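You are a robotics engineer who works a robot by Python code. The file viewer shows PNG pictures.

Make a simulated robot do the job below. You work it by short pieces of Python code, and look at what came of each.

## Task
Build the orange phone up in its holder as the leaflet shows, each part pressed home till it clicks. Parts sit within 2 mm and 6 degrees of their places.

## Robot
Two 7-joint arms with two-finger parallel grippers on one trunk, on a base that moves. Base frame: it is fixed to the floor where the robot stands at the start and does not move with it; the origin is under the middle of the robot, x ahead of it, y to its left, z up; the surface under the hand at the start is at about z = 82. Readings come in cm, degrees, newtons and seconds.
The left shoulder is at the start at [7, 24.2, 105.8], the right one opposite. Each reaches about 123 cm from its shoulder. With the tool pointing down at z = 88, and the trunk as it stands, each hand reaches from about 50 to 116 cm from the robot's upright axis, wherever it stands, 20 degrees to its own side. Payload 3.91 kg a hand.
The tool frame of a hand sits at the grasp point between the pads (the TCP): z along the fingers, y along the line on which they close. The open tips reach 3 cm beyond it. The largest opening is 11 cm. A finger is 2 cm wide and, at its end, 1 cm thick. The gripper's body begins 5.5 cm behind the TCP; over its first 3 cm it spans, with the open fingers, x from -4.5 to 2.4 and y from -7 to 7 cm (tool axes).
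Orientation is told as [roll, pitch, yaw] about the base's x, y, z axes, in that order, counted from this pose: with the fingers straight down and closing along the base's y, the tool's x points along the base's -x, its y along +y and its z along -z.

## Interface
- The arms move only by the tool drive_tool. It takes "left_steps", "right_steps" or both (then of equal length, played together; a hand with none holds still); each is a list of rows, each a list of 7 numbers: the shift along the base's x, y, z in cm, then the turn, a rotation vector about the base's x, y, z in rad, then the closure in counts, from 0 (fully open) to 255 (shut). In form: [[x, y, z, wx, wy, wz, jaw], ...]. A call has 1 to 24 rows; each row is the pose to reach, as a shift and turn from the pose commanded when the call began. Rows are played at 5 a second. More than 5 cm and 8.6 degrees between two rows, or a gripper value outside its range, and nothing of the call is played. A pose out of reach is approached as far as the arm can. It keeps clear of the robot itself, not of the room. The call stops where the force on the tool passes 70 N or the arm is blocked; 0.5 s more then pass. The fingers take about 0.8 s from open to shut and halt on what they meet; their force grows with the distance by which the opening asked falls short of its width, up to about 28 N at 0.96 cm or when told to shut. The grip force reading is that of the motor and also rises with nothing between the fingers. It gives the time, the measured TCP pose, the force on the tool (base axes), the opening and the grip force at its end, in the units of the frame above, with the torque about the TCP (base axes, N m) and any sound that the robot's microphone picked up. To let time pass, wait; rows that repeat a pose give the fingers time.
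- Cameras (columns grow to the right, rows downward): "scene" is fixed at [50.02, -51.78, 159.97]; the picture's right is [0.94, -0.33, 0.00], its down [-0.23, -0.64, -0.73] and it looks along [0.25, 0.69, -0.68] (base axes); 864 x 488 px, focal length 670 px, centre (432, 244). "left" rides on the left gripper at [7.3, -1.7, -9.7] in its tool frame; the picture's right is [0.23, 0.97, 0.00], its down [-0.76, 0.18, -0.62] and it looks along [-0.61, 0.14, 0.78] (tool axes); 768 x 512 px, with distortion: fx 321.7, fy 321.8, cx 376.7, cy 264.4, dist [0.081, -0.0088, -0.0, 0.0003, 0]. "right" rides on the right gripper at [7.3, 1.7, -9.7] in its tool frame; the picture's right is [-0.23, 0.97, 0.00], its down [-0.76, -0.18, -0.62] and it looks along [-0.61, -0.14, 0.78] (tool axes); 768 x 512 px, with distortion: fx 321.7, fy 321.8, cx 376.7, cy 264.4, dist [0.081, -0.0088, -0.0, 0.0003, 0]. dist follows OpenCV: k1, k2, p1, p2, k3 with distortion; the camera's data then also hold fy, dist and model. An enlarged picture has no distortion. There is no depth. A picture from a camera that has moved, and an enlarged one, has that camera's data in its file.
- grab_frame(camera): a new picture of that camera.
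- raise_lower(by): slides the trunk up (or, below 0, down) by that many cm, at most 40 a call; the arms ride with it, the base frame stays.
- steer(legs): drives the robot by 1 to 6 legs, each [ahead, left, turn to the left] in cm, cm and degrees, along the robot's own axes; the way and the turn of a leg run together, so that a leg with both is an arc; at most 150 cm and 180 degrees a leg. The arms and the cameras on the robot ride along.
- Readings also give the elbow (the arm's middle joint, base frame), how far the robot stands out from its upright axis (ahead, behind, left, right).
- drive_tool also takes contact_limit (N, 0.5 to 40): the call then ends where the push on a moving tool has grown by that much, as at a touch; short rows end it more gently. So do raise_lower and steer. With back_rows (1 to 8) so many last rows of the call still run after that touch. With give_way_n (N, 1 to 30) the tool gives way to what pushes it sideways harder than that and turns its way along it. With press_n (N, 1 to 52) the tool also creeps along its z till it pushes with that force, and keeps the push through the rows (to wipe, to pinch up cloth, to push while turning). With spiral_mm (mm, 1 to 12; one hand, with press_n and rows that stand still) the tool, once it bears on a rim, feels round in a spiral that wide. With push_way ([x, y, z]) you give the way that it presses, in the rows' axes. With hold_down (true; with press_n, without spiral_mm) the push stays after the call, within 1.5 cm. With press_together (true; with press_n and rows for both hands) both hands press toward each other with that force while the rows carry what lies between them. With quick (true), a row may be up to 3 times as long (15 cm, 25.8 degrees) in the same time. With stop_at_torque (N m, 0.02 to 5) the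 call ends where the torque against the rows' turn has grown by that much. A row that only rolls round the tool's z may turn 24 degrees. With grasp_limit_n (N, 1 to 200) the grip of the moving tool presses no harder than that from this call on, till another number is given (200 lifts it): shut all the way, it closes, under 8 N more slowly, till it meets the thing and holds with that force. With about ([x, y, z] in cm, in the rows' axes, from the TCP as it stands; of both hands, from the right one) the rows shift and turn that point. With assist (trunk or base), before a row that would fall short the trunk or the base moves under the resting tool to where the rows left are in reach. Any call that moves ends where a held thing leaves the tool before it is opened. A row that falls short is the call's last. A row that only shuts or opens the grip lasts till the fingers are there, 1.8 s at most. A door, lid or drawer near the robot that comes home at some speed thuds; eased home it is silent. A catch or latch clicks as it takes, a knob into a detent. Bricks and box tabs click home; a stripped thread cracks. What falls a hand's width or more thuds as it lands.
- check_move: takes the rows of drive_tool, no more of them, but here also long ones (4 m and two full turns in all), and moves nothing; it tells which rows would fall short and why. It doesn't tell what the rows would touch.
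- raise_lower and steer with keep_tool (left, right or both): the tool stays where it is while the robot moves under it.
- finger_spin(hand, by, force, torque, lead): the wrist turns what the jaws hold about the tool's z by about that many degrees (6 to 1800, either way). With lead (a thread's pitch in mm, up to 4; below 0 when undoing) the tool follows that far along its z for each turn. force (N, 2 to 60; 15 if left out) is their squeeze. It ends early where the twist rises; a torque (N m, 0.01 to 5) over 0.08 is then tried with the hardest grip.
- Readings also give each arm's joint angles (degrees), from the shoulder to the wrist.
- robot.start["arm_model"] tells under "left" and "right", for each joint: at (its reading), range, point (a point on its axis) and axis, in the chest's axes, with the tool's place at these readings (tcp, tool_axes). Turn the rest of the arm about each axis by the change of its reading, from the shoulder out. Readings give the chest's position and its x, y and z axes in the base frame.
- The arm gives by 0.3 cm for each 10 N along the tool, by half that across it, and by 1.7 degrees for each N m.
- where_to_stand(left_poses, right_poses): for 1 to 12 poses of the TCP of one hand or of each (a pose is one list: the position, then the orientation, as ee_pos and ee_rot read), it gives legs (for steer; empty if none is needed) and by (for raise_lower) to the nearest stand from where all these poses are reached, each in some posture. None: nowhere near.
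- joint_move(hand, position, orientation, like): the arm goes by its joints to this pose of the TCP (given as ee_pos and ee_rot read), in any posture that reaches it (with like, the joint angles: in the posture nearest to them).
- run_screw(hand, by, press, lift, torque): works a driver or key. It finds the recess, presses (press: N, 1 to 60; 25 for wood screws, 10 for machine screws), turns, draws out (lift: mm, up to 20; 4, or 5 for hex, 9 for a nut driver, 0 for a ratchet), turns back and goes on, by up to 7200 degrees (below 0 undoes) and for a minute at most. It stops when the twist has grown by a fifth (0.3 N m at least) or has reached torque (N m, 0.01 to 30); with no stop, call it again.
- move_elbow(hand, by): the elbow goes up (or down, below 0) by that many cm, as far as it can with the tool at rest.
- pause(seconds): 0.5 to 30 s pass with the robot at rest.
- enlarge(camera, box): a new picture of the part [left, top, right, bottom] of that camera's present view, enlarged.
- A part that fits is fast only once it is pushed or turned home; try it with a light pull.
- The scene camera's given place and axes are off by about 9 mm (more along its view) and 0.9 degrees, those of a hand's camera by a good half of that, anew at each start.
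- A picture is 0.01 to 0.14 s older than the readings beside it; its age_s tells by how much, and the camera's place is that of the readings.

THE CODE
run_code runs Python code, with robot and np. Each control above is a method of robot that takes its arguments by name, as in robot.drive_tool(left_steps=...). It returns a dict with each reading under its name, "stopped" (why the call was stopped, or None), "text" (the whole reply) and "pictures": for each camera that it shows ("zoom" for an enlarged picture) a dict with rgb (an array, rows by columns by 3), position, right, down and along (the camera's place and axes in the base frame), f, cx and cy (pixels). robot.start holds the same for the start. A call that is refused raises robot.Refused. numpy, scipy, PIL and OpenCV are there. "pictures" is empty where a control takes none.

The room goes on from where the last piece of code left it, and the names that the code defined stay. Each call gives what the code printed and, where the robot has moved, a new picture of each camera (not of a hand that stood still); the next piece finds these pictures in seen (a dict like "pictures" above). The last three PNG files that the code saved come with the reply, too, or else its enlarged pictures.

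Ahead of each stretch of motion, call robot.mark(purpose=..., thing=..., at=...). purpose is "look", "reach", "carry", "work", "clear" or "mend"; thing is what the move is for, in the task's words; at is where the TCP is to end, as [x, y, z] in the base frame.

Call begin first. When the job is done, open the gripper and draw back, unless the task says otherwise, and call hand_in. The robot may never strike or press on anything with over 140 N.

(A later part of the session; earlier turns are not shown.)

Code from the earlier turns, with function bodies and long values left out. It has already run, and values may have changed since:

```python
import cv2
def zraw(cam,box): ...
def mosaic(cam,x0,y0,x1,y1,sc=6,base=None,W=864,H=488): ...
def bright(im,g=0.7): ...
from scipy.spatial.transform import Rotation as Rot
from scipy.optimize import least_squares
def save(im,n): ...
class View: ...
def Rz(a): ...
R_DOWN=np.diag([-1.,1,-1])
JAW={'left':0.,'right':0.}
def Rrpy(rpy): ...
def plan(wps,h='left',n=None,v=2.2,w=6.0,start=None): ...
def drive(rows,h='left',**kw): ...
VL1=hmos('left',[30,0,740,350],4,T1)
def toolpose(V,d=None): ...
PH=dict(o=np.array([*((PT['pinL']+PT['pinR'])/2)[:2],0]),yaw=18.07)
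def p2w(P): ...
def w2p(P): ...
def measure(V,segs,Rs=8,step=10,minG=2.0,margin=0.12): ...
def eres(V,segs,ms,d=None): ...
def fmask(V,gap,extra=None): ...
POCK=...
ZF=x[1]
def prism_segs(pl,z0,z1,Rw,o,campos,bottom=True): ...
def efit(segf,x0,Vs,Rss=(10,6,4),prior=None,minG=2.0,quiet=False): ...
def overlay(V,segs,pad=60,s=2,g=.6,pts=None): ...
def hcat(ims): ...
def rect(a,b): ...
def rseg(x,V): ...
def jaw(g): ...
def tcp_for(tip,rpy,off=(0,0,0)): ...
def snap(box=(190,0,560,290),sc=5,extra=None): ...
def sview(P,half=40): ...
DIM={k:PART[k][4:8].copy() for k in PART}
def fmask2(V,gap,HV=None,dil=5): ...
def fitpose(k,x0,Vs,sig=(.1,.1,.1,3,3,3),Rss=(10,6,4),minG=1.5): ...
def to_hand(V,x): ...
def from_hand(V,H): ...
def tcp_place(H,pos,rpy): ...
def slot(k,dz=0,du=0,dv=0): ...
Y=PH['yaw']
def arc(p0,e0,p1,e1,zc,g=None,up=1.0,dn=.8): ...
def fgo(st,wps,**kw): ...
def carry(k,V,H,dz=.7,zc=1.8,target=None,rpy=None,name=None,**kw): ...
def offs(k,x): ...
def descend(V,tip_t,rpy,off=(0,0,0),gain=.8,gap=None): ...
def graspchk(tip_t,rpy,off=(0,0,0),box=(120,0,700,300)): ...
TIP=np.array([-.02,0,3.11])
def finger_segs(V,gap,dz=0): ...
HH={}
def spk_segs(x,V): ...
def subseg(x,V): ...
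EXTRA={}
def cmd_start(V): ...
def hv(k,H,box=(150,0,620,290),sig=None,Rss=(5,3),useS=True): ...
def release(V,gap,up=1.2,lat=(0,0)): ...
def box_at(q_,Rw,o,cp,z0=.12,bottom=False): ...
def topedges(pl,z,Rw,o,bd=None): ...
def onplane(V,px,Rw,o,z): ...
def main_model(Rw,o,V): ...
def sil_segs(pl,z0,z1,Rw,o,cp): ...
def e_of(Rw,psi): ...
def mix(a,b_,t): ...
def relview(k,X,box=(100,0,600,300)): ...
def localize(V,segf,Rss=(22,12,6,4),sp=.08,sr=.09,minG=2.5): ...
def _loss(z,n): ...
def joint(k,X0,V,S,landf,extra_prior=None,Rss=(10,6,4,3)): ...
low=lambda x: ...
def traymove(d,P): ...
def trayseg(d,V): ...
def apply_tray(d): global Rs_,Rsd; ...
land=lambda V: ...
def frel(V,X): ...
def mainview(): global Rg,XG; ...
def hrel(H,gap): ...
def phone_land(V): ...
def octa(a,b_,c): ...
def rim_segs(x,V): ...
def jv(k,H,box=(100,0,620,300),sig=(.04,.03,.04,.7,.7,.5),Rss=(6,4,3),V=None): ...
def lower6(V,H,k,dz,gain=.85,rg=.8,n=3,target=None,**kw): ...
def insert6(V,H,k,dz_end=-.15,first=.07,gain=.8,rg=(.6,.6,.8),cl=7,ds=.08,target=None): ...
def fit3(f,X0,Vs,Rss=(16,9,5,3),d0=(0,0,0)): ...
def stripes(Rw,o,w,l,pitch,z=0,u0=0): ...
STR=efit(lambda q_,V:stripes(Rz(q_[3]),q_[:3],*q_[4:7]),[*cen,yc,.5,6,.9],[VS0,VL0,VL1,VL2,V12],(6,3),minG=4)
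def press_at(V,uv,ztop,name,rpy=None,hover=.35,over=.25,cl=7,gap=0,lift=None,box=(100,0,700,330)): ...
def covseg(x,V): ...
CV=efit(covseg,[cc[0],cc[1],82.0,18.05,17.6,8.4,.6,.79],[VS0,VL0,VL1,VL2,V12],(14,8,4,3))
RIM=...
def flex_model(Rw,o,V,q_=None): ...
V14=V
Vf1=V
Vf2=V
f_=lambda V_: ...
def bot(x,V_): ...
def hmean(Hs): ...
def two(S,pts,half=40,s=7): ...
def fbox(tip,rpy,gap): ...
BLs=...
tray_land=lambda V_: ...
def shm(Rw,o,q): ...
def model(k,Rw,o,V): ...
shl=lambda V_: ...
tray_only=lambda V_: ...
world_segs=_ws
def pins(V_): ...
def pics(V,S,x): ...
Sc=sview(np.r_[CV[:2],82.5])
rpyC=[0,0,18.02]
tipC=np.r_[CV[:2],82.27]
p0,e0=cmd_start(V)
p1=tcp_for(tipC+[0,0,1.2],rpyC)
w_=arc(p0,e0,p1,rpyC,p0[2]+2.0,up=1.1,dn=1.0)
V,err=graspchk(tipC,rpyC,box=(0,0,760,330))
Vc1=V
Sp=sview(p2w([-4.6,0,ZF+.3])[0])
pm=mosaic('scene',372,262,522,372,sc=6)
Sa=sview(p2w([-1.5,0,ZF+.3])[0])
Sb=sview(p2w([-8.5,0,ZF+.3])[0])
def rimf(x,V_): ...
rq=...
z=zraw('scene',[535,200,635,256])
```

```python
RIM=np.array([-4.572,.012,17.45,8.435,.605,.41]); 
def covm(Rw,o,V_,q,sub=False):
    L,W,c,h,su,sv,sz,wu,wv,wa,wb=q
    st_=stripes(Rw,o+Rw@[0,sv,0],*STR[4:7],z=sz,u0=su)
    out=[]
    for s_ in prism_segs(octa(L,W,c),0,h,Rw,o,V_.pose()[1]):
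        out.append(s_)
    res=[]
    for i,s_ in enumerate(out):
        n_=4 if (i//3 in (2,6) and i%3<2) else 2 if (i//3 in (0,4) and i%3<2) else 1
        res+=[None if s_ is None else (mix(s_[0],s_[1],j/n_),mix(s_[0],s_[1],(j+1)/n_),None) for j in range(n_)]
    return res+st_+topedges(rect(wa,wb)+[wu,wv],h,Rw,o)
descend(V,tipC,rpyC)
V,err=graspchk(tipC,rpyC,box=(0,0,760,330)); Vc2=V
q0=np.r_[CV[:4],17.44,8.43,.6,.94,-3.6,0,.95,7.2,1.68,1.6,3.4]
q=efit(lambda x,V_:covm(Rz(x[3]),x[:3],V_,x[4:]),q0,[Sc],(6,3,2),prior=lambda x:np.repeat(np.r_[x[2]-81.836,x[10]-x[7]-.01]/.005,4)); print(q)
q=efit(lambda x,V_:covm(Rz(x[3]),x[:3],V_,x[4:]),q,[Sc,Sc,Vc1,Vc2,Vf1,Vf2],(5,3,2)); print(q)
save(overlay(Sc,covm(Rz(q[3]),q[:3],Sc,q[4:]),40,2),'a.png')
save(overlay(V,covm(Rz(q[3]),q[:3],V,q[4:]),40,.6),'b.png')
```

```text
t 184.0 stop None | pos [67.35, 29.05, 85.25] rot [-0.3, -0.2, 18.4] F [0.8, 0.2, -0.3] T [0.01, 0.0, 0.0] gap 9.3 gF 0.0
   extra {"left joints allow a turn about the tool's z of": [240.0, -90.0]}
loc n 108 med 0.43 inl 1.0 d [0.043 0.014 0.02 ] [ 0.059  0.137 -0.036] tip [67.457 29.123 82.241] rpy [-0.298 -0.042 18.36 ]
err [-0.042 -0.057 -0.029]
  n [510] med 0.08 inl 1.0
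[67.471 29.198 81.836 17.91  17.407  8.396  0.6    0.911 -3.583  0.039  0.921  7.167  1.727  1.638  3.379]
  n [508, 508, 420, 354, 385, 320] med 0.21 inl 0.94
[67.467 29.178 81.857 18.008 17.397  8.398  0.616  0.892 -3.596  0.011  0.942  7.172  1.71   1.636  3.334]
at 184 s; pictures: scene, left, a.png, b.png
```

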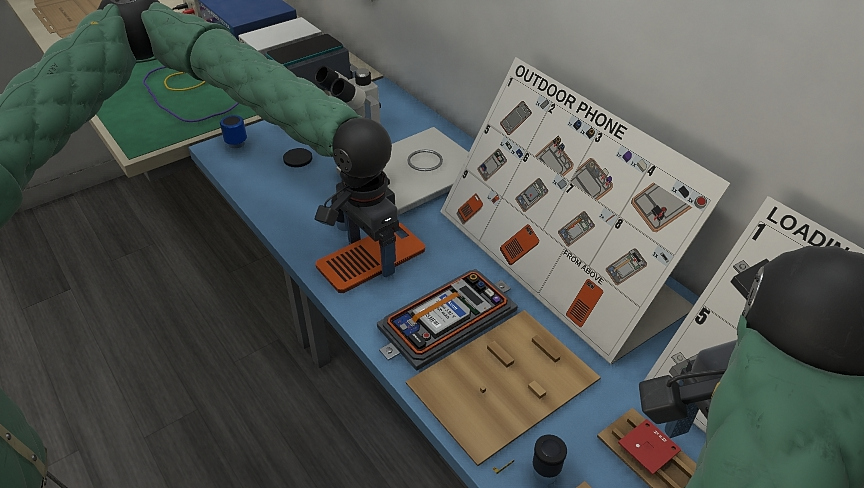

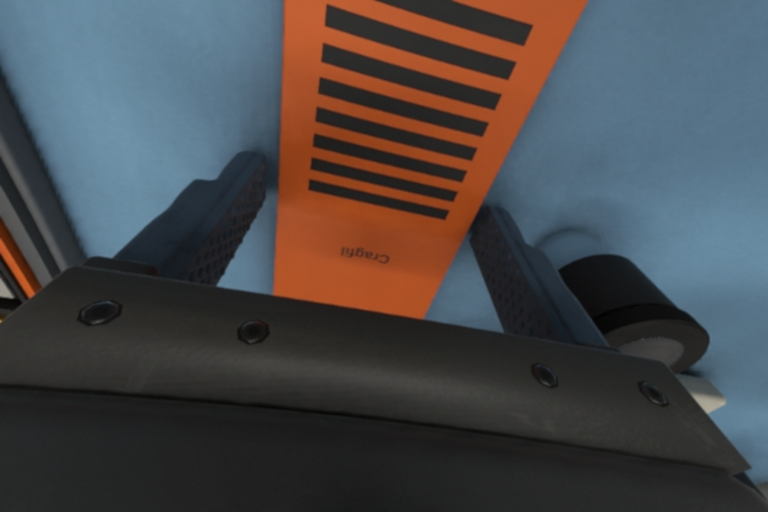

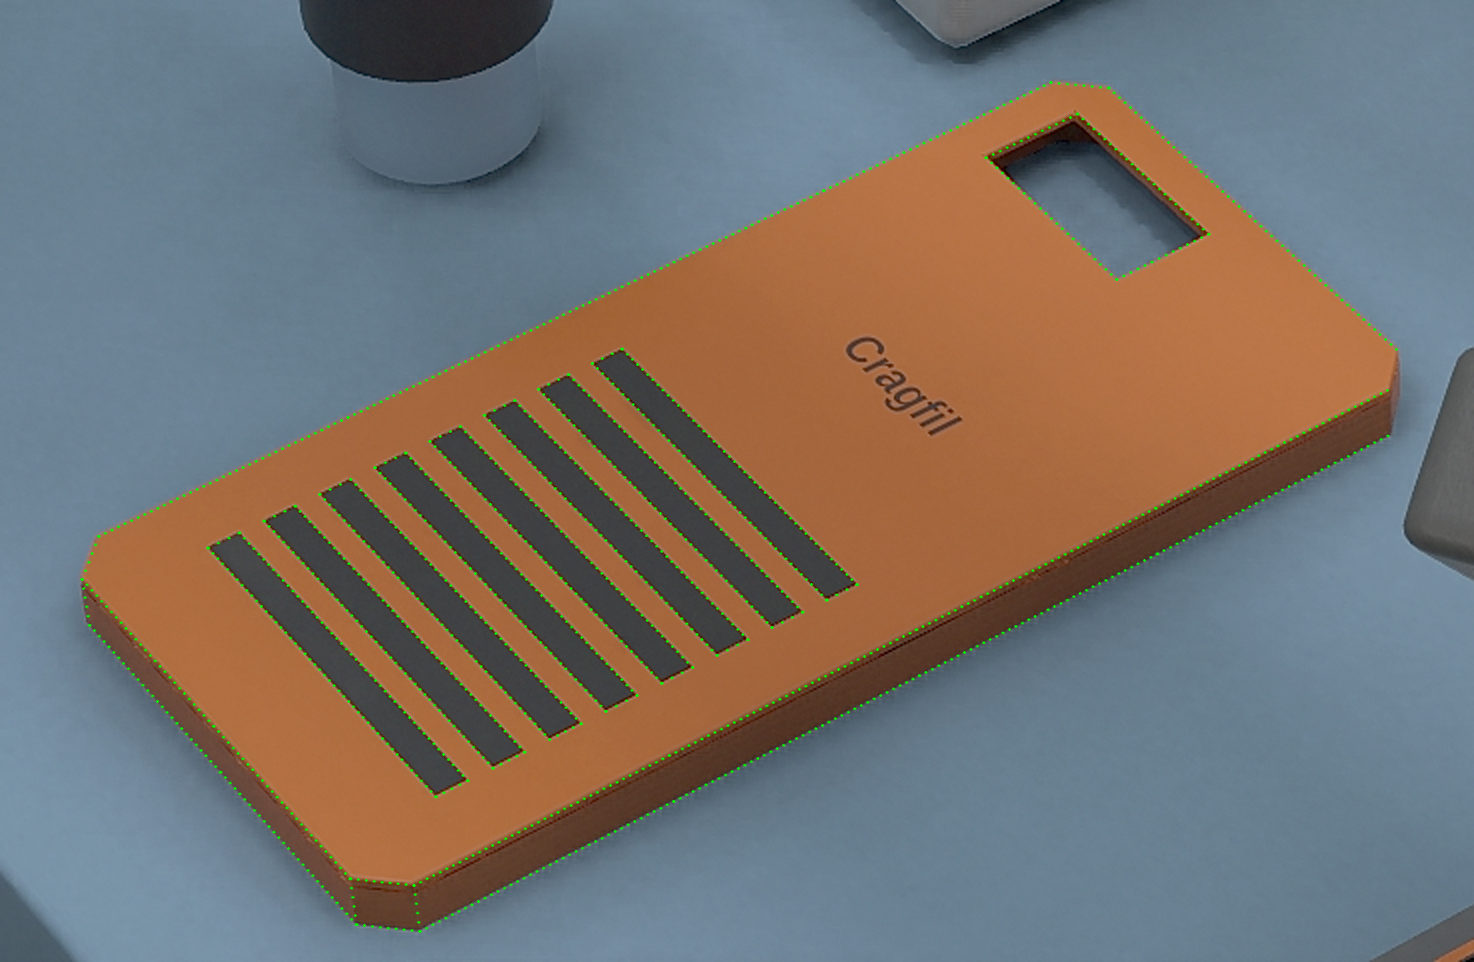

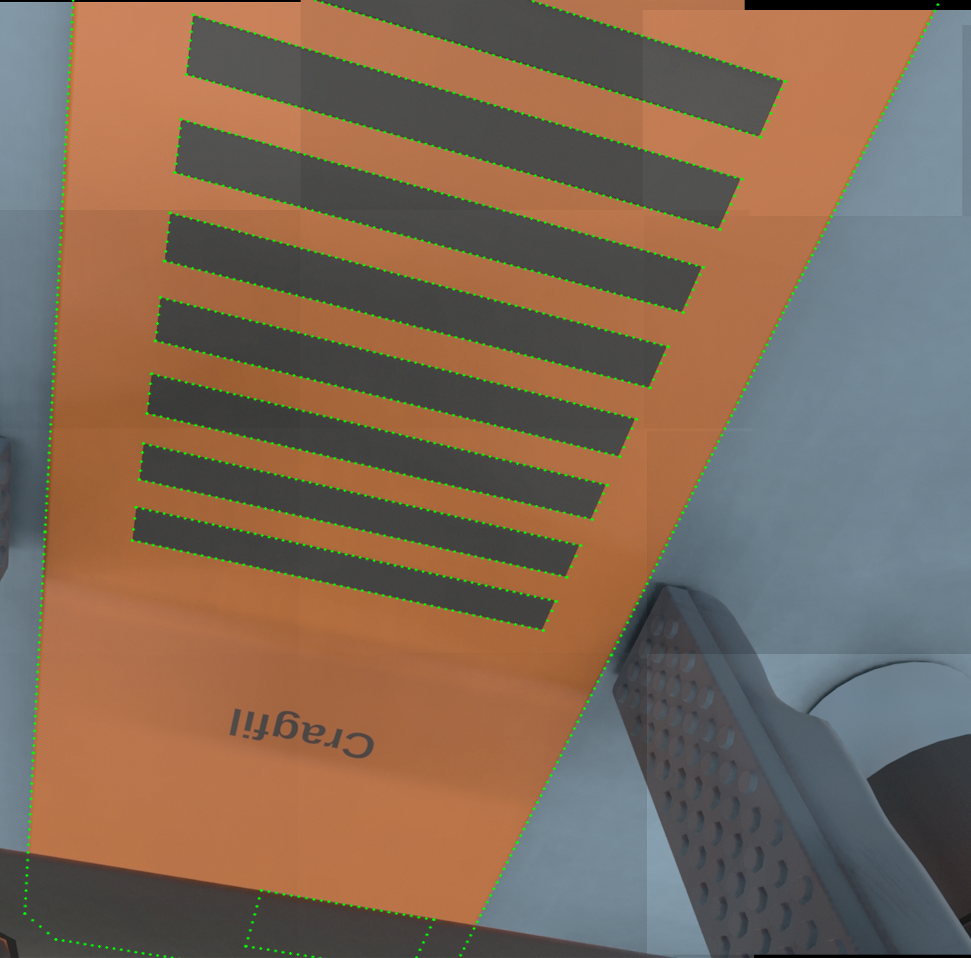

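```python
CQ=q[4:].copy(); CQ[3]+=.02; CQ[6]+=.02; XC=np.r_[q[:2],q[2]-.02,0,0,q[3]]
_model6=model
def model(k,Rw,o,V):
    if k=='cover': return covm(Rw,o,V,CQ)
    return _model6(k,Rw,o,V)
DIM['cover']=np.array([17.4,8.4,.6,.95]); POCK['cover']=np.array([-4.566,.014,17.4,8.4,.6])
EXTRA.pop('str')
d=Rz(Y)@[0,.04,0]
r=drive([[float(d[0]),float(d[1]),0,0,0,float(np.radians(-.2)),255.]],grasp_limit_n=18)
V=snap((0,0,760,330)); fmask2(V,V.gap)
l=(V.K@np.linalg.inv(VL1.K)@np.array([[-2000,1020-2190*.161,1],[5000,1020+4810*.161,1],[5000,5000,1],[-2000,5000,1]]).T).T; cv2.fillConvexPoly(V.mask,l[:,:2].astype(np.int32),1)
localize(V,lambda V_:model('cover',Rz(XC[5]),XC[:3],V_),Rss=(22,12,6,3))
S=sview(XC[:3]); fmask2(S,V.gap,V,5)
x=fitpose('cover',XC,[V],sig=(.2,.2,.2,2,2,2),Rss=(4,3,2)); print(x-XC)
print(fitpose('cover',XC,[S],sig=(.2,.2,.01,.05,.05,2),Rss=(4,3,2))-XC)
H=to_hand(V,x); hrel(H,V.gap); print(H[0]); HH['cover']=[H]
def holf(x,V_): return topedges(octa(*x[2:5])+x[:2],x[5],Rz(Y+x[6]),np.r_[PH['o'][:2],ZF])
save(hcat([overlay(Sb,holf([-4.57,0,19.1,10.1,1.1,0,0],Sb),40,1.3),overlay(V14,holf([-4.57,0,19.1,10.1,1.1,0,0],V14),40,.5)]),'a.png')
```

```text
t 184.8 stop None | pos [67.41, 29.22, 85.44] rot [-0.2, -0.3, 18.0] F [0.2, 0.2, 0.7] T [0.01, -0.12, 0.03] gap 8.35 gF 16.9
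   extra {"left joints allow a turn about the tool's z of": [240.0, -90.0]}
loc n 378 med 0.23 inl 0.9 d [-0.07  -0.023 -0.06 ] [ 0.015  0.141 -0.039] tip [67.463 29.179 82.285] rpy [-0.109 -0.284 17.878]
  n [401] med 0.26 inl 0.95
[ 0.006  0.001 -0.012  0.105 -0.111  0.03 ]
  n [463] med 0.1 inl 0.98
[ 0.006  0.052  0.004  0.201 -0.001 -0.14 ]
pad corners in part
 [[ 0.96  -4.173  0.477]
 [-1.04  -4.168  0.471]
 [ 0.983  4.177  0.446]
 [-1.017  4.182  0.44 ]]
tilt [-0.214 -0.173 -0.16 ]
[-0.027 -0.003  3.569]
at 185 s; pictures: scene, left, a.png
```

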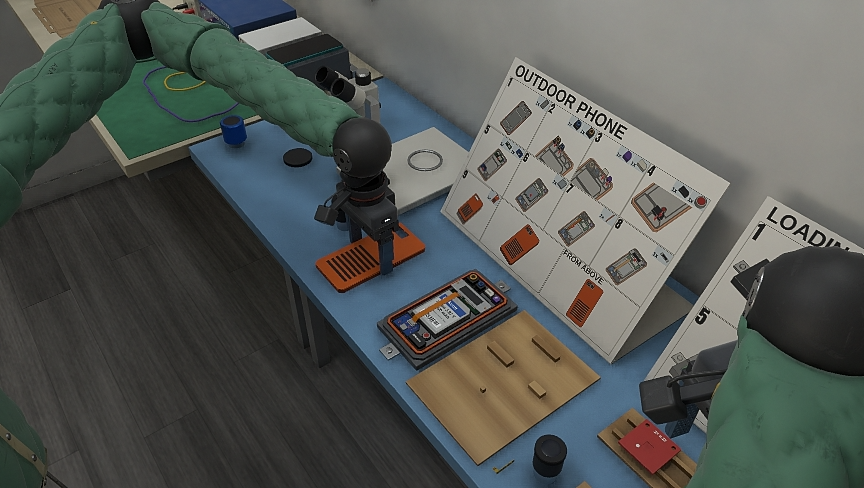

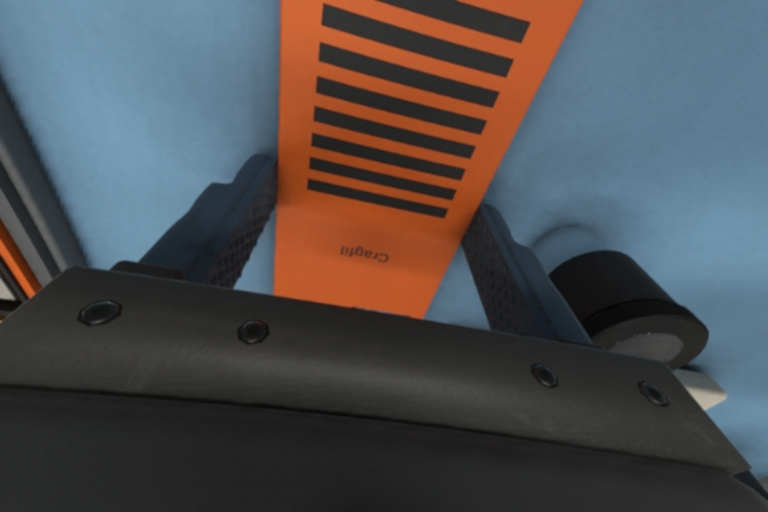

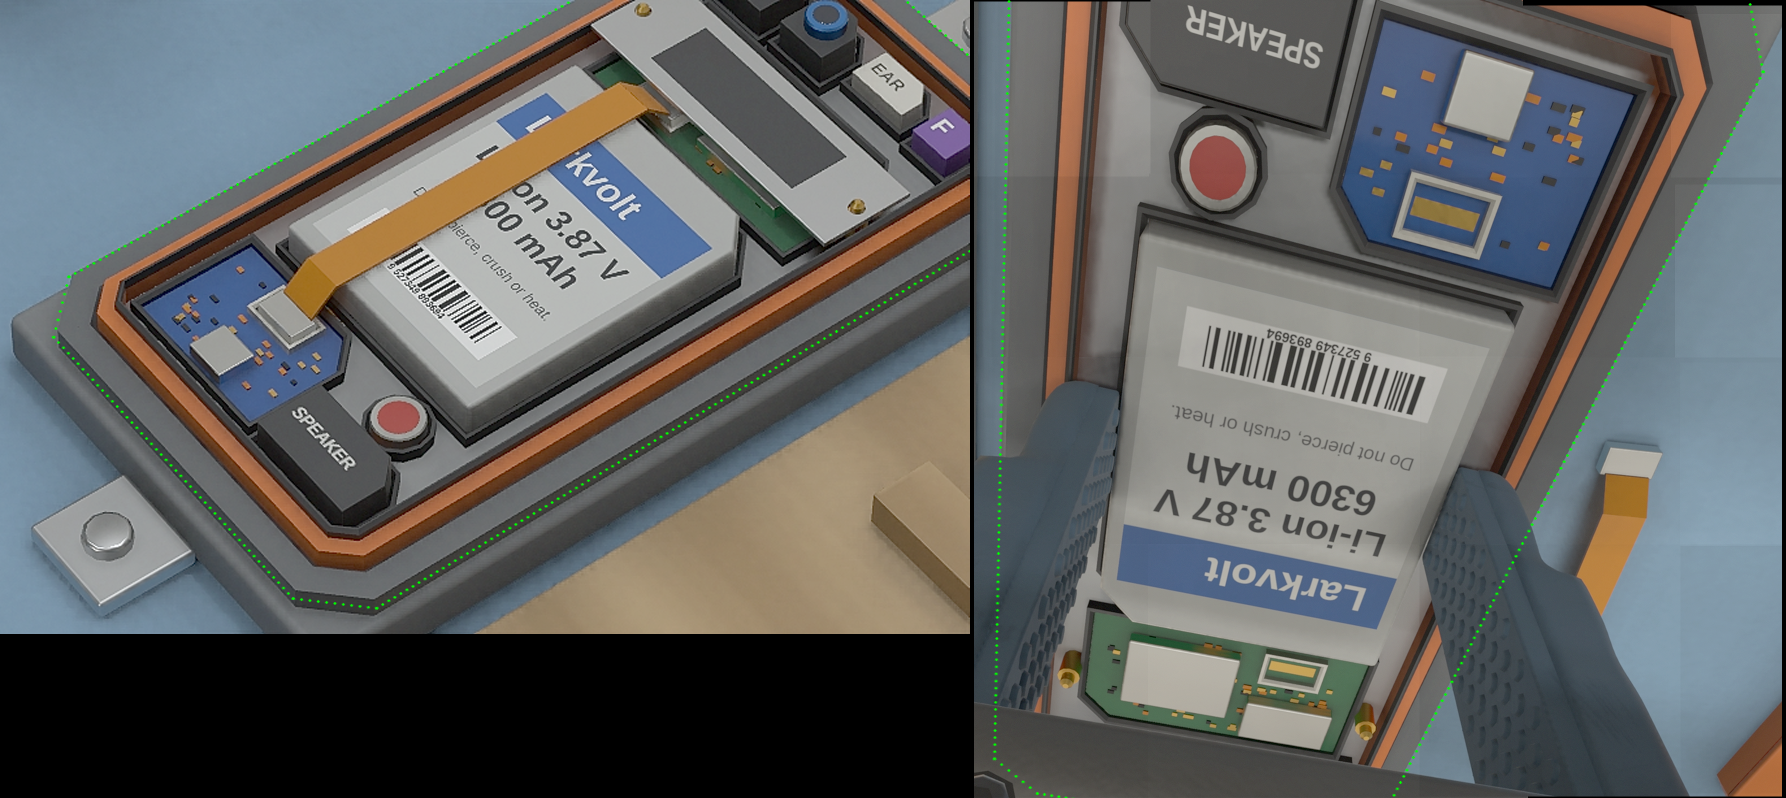

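```python
hq=efit(holf,[-4.57,0,18.9,9.9,1.05,.1,0],[Sa,Sb],(6,3,2),prior=lambda x:np.repeat((x[:2]-[-4.564,.029])/.01,4)); print(hq)
hq=efit(holf,hq,[Sa,Sb,V14,Vf1,Vf2],(8,4,2)); print(hq)
TGC=slot('cover',.41)
r=carry('cover',V,H,dz=1.05,zc=1.3,target=TGC,name='back cover',up=2.2,dn=.7)
V=snap((0,0,760,330))
def cland(V_): return holf(hq,V_)+sum([rseg(b_,V_) for b_ in BLs],[])
def cv(V,H,sig=(.03,.02,.03,.3,.5,.2),Rss=(8,5,3,2)):
    V.d=np.zeros(6); x0=from_hand(V,H)
    SS=[sview(p2w([u_,0,ZF+.8])[0]) for u_ in (-1.5,-8.)]
    fmask(V,V.gap)
    # in-hand pose from the hand picture alone
    x=fitpose('cover',x0,[V],sig=np.array(sig)*3,Rss=(10,5,3,2)); H2=to_hand(V,x)
    print('in hand',H2[0],'moved',H2[0]-H[0],np.degrees(Rot.from_matrix(H2[1]@H[1].T).as_rotvec()))
    hull=np.array([[*p_,z] for p_ in rect(17.45,8.45) for z in (0,.95)])@Rrpy(x[3:]).as_matrix().T+x[:3]
    fmask(V,V.gap,[hull]); localize(V,cland); mland=V.mask.copy(); fmask(V,V.gap); mk=V.mask.copy()
    tp,Rt=toolpose(V)
    for S_ in SS:
        fmask2(S_,V.gap,V,7); P=np.array([[xx,yy,zz] for xx in (-2.6,2.6) for yy in (-7,7) for zz in (-5.3,-12)])@Rt.T+tp; cv2.fillConvexPoly(S_.mask,cv2.convexHull(S_.proj(P).astype(np.int32)),1)
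    def xof(d):
        tp,Rt=toolpose(V,d); return tp+Rt@H2[0],Rt@H2[1]
    d=V.d.copy()
    for Rs in Rss:
        V.d=d; o,Rw=xof(d); V.mask=mland; sl=cland(V); ml=measure(V,sl,Rs,step=14); V.mask=mk
        s0=[model('cover',Rw,o,S_) for S_ in SS]; ms=[measure(S_,s_,max(2,Rs*.6)) for S_,s_ in zip(SS,s0)]
        def ff(d):
            o,Rw=xof(d)
            return np.concatenate([eres(V,sl,ml,d)]+[eres(S_,[p if p is not None else q_ for p,q_ in zip(model('cover',Rw,o,S_),s_)],m_) for S_,s_,m_ in zip(SS,s0,ms)]+[np.repeat(d/np.r_[[np.radians(.1)]*3,[.1]*3],16)*.4])
        s=least_squares(ff,d,loss='cauchy',f_scale=max(.8,Rs/5),x_scale='jac'); d=s.x
    V.d=d; tp,Rt=toolpose(V); V.tip=tp+Rt@TIP; V.rpy=Rot.from_matrix(Rt@R_DOWN).as_euler('xyz',degrees=True); x=from_hand(V,H2); f=np.abs(s.fun)
    print('n',len(ml),[len(m_) for m_ in ms],'med',np.median(f[:len(ml)]),np.median(f[len(ml):-96]),'d',np.degrees(d[:3]),d[3:])
    print('OFFSET',offs('cover',x)-[0,0,.41],'rot',np.degrees(Rot.from_matrix(Rz(-Y)@Rrpy(x[3:]).as_matrix()).as_rotvec()),'tip z',round(V.tip[2]-ZF,3))
    f_=lambda V_:model('cover',Rrpy(x[3:]).as_matrix(),x[:3],V_)
    save(hcat([overlay(S_,f_(S_),40,1.15) for S_ in SS]),'a.png'); save(overlay(V,f_(V)+cland(V),10,.45),'b.png')
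    return V,SS,x,H2
V,SS,x,H=cv(V,H)
```

```text
n [48, 49] med 0.08 inl 0.96
[-4.538  0.028 18.93   9.921  1.039  0.067 -0.142]
  n [48, 48, 12, 28, 11] med 0.17 inl 0.99
[-4.569  0.005 18.903  9.92   1.023  0.099 -0.164]
[-0.109 -0.284 17.878] [-0.214 -0.173 17.929] 16 every row is in reach
t 189.1 stop None | pos [75.1, 12.04, 88.46] rot [-0.1, -0.3, 18.0] F [-0.4, -0.4, -0.4] T [-0.01, -0.02, -0.01] gap 8.35 gF 17.1
   extra {"left joints allow a turn about the tool's z of": [250.0, -90.0]}
  n [379] med 0.3 inl 0.96
in hand [-0.028 -0.004  3.565] moved [-0.001 -0.001 -0.004] [ 0.06  -0.048  0.017]
loc n 106 med 0.4 inl 0.77 d [ 0.042 -0.006 -0.072] [-0.086  0.118 -0.087] tip [75.101 12.115 85.27 ] rpy [ 0.074 -0.267 17.793]
n 88 [395, 427] med 0.40766587306875346 0.13560291148788756 d [-0.083  0.091 -0.096] [-0.064  0.154 -0.081]
OFFSET [-0.023 -0.051  0.939] rot [ 0.138 -0.012 -0.176] tip z 1.803
at 189 s; pictures: scene, left, a.png, b.png
```

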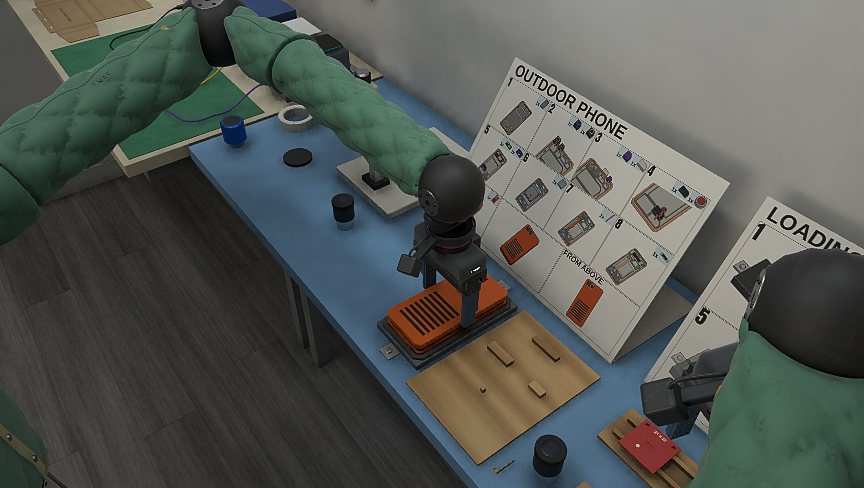

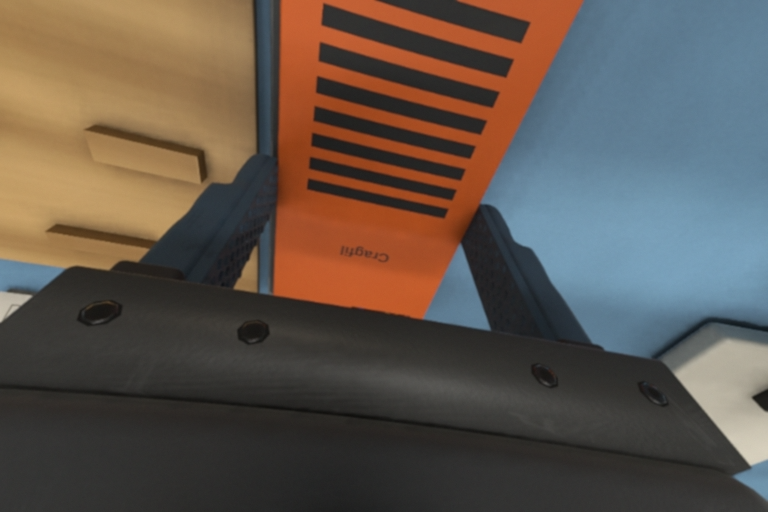

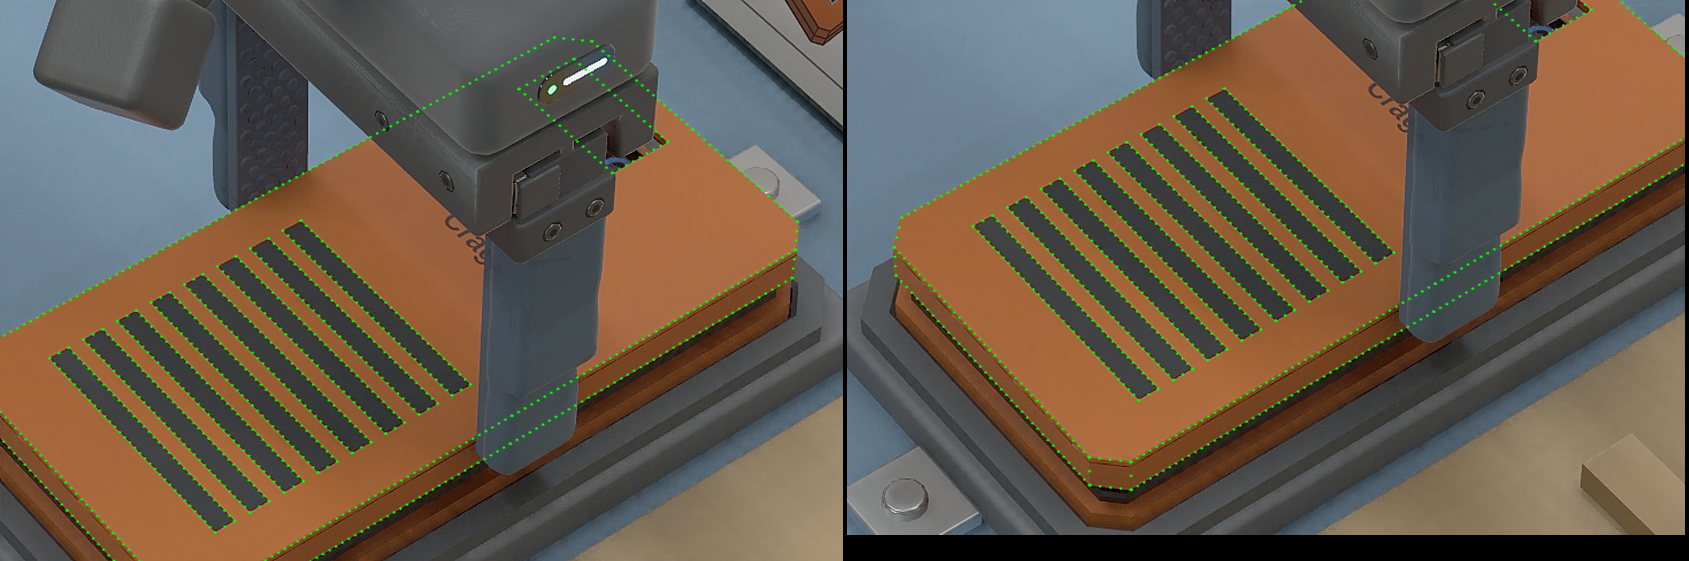

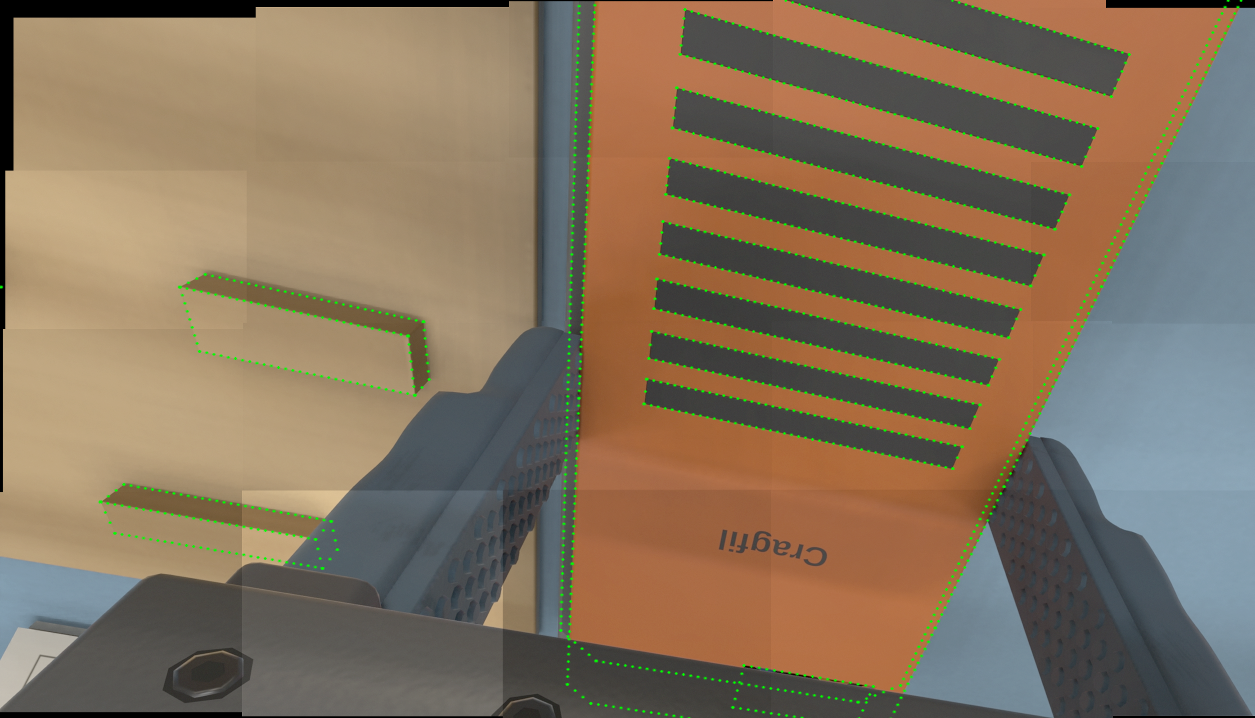

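```python
r=lower6(V,H,'cover',.40,target=TGC,contact_limit=3,gain=.7)
V=snap((0,0,760,330)); V,SS,x,H=cv(V,H)
```

```text
cmd [ 0.004  0.039 -0.539] [-0.108 -0.025  0.141]
t 190.2 stop None | pos [75.12, 12.18, 87.91] rot [-0.1, -0.3, 18.0] F [-0.5, 0.7, -1.2] T [-0.04, 0.03, -0.01] gap 8.35 gF 17.1
   extra {"left joints allow a turn about the tool's z of": [250.0, -90.0]}
  n [379] med 0.3 inl 0.95
in hand [-0.028 -0.004  3.565] moved [-0.  0. -0.] [ 0.001 -0.002  0.   ]
loc n 96 med 0.45 inl 0.81 d [-0.008  0.013 -0.087] [-0.079 -0.082 -0.082] tip [75.143 12.229 84.712] rpy [ 0.001 -0.267 17.796]
n 81 [386, 430] med 0.48639036851860884 0.12893970158248366 d [-0.073  0.13  -0.117] [-0.057 -0.058 -0.059]
OFFSET [0.048 0.046 0.4  ] rot [ 0.126 -0.012 -0.179] tip z 1.265
at 190 s; pictures: scene, left, a.png, b.png
```

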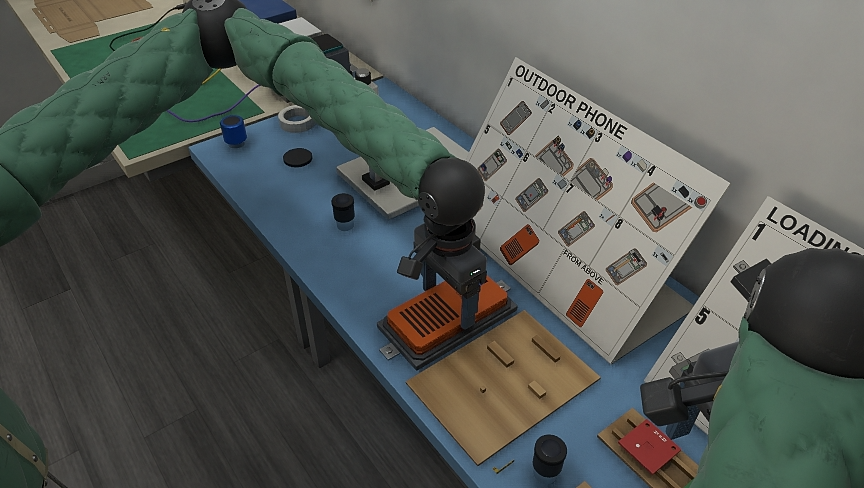

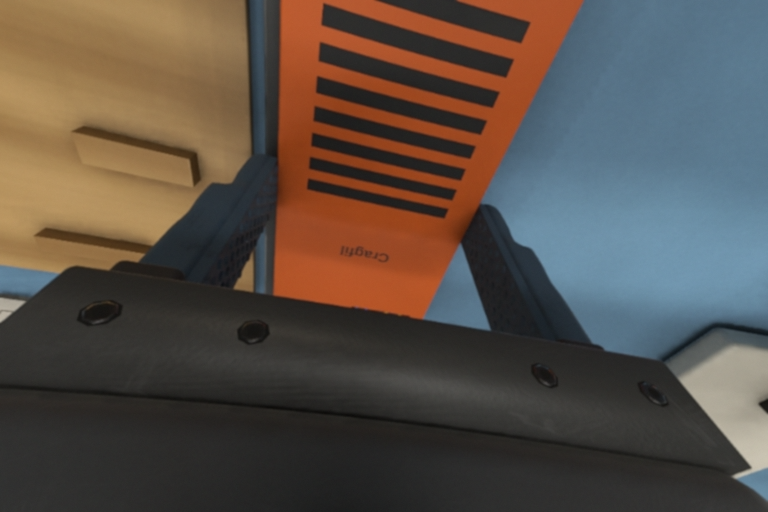

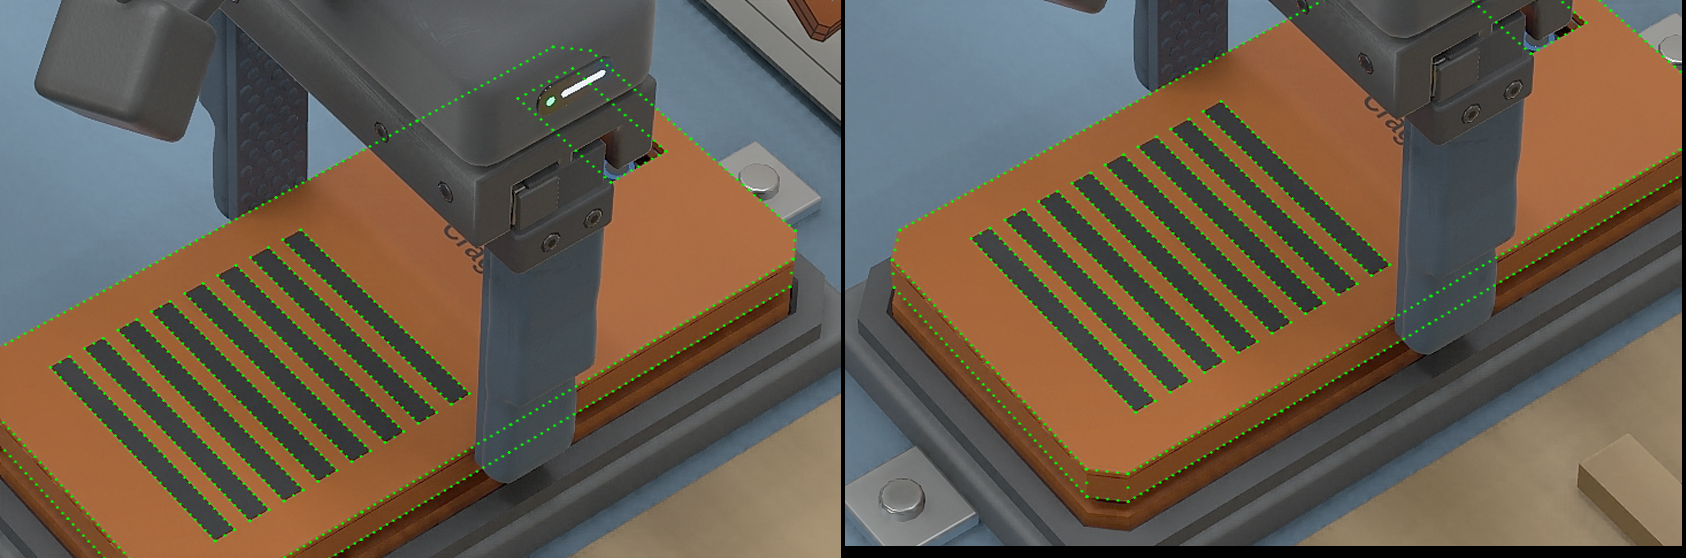

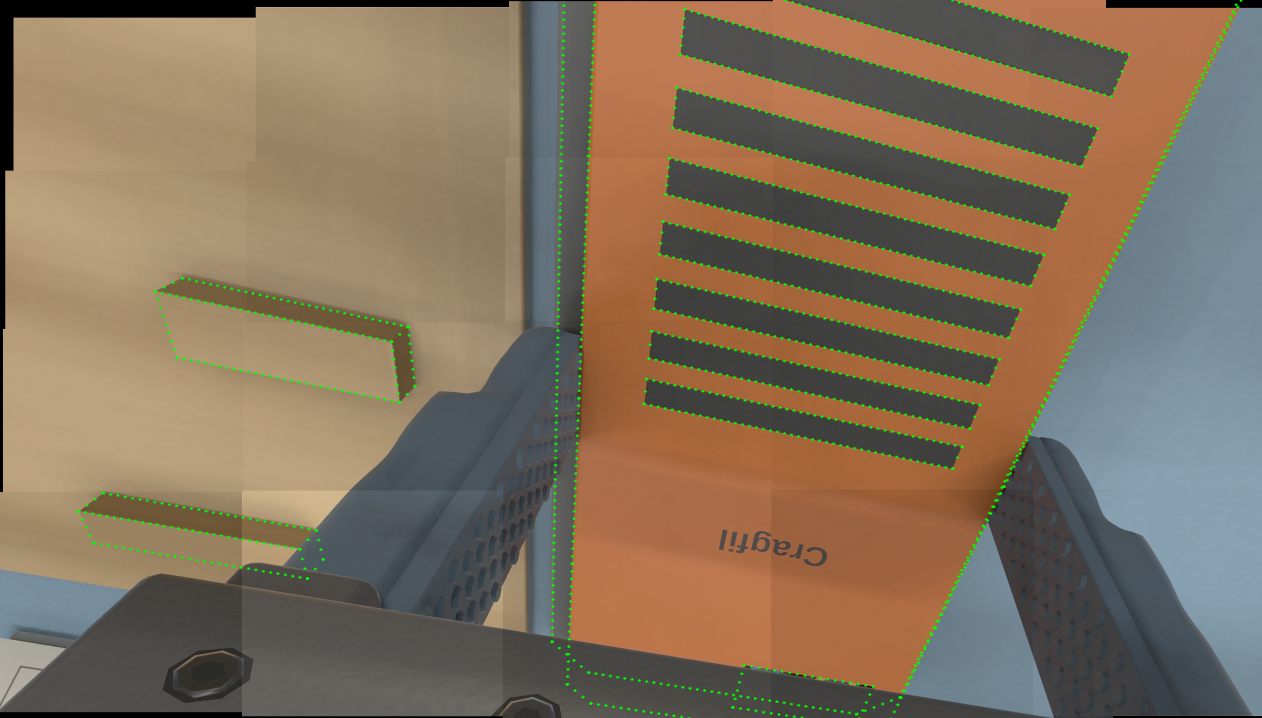

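```python
robot.mark(purpose='work',thing='back cover',at=tcp_place(H,TGC,[0,0,Y])[0].tolist())
r=insert6(V,H,'cover',dz_end=-.2,first=.07,cl=8,ds=.08,target=TGC,gain=.6,rg=(.3,.3,0))
V=snap((0,0,760,330)); V,SS,x,H=cv(V,H)
```

```text
lat [-0.02  -0.033 -0.   ] down -0.6004010794376569 [-0.037 -0.008  0.   ]
t 192.5 stop None | pos [74.92, 12.2, 87.42] rot [-0.3, -0.3, 18.0] F [-0.3, 1.1, 2.9] T [0.1, -0.13, -0.03] gap 8.35 gF 16.8
   extra {"left joints allow a turn about the tool's z of": [250.0, -90.0], 'heard': 'snap'}
   !! heard: snap
  n [378] med 0.29 inl 0.95
in hand [-0.029 -0.003  3.562] moved [-0.001  0.001 -0.002] [-0.026 -0.115 -0.005]
loc n 111 med 0.46 inl 0.78 d [ 0.006 -0.038 -0.063] [ 0.049 -0.048 -0.065] tip [75.093 12.162 84.305] rpy [-0.233 -0.209 17.819]
n 92 [341, 380] med 0.5238106839685837 0.13302410125052166 d [-0.065  0.039 -0.057] [ 0.062 -0.032 -0.057]
OFFSET [-0.023 -0.007 -0.015] rot [-0.099 -0.105 -0.116] tip z 0.847
at 192 s; pictures: scene, left, a.png, b.png
```

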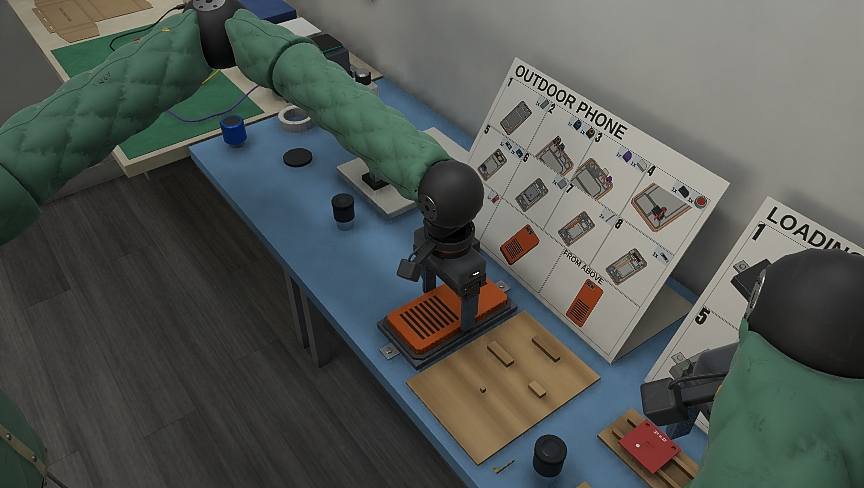

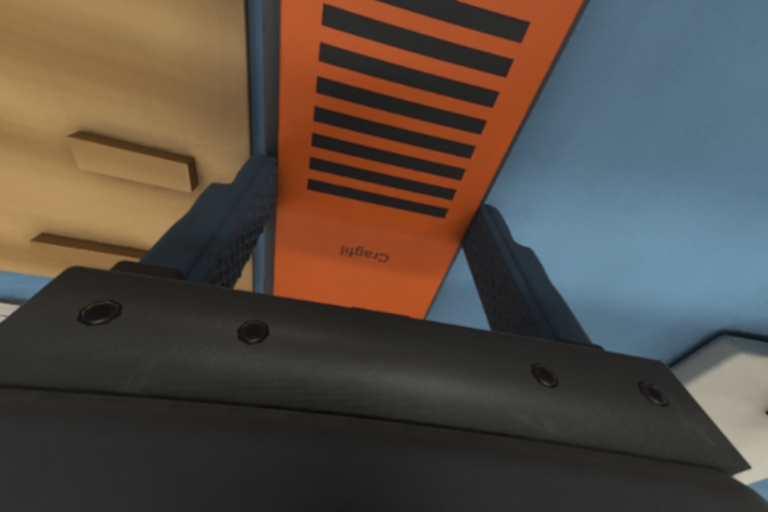

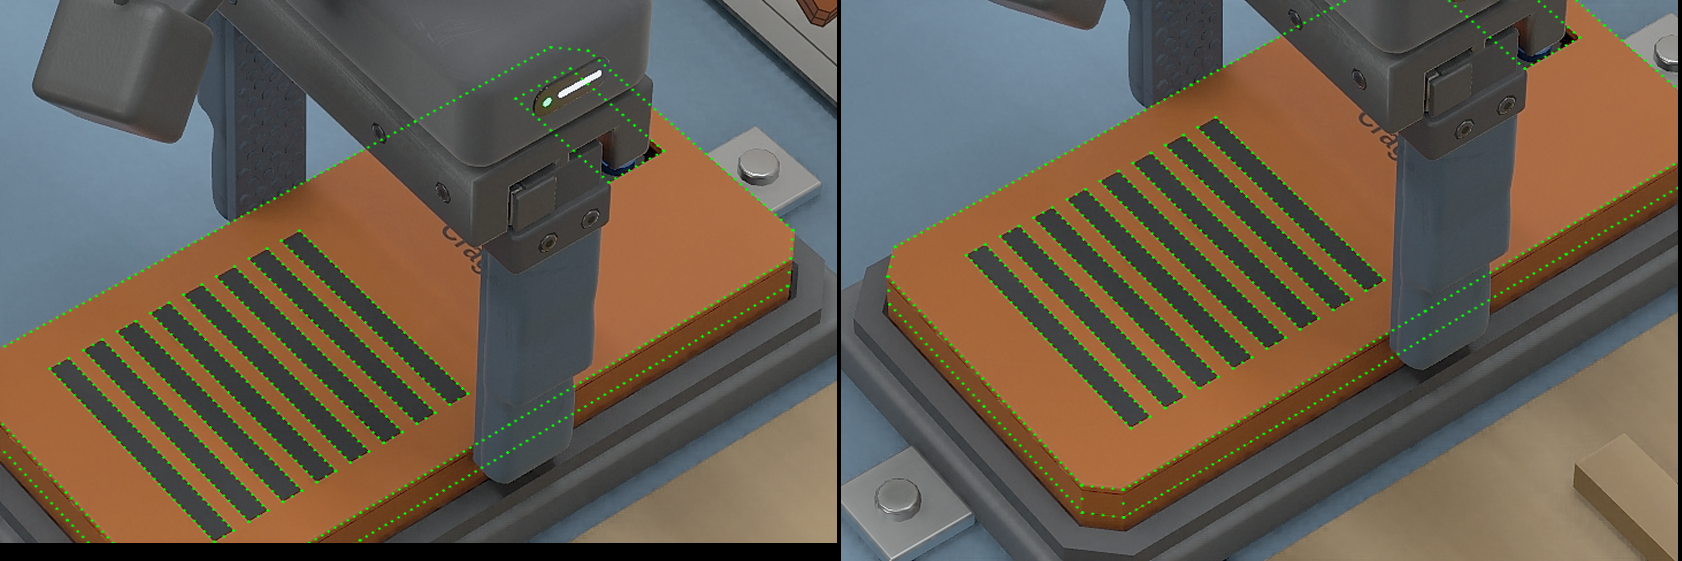

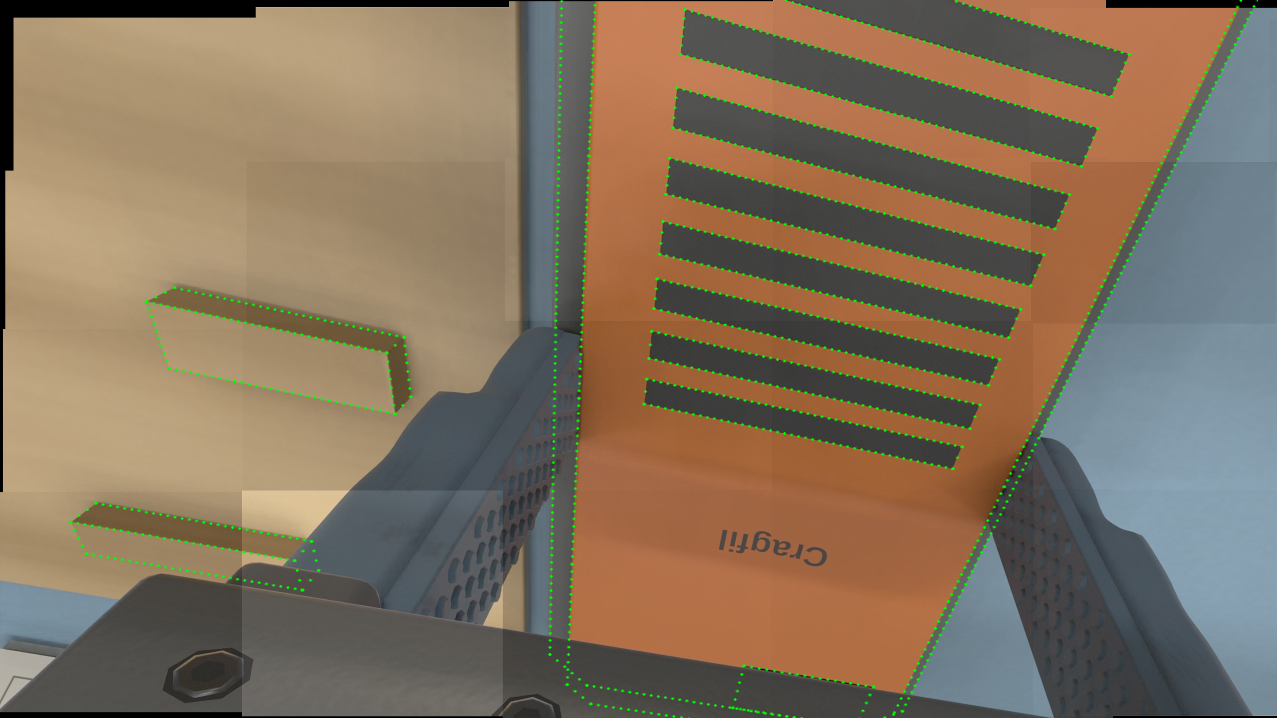

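```python
p0,e0=cmd_start(V); pe=p0+[-6,6,15]
robot.mark(purpose='clear',thing='back cover',at=pe.tolist())
JAW['left']=jaw(9.6)
rows=[[0,0,0,0,0,0,jaw(9.6)]]+plan([(p0+[0,0,2.5],e0,10.5),(p0+[-1,1,6],e0,11.25),(pe,e0,11.25)],v=1.8,start=(p0,e0))
print(robot.check_move(left_steps=rows)['text'])
r=drive(rows)
SS=[sview(p2w([u_,0,ZF+.8])[0]) for u_ in (-1.,-8.5)]
xe=fitpose('cover',x,SS,sig=(.05,.05,.05,.3,.3,.5),Rss=(4,2)); print(offs('cover',xe)-[0,0,.41],xe[3:]-[0,0,Y])
save(cv2.resize(bright(SS[0].img,.7),None,fx=1.7,fy=1.7,interpolation=cv2.INTER_CUBIC),'a.png'); save(cv2.resize(bright(SS[1].img,.7),None,fx=1.7,fy=1.7,interpolation=cv2.INTER_CUBIC),'b.png')
save(robot.start['pictures']['scene']['rgb'],'c.png')
```

```text
every row is in reach
t 195.5 stop None | pos [69.21, 18.15, 102.43] rot [0.0, -0.1, 17.9] F [0.7, 1.0, 0.2] T [0.0, -0.04, -0.02] gap 10.96 gF 0.0
   extra {"left joints allow a turn about the tool's z of": [250.0, -90.0]}
  n [418, 428] med 0.12 inl 0.99
[-0.066 -0.081  0.062] [-0.048  0.045 -0.112]
at 196 s; pictures: scene, left, a.png, b.png, c.png
```

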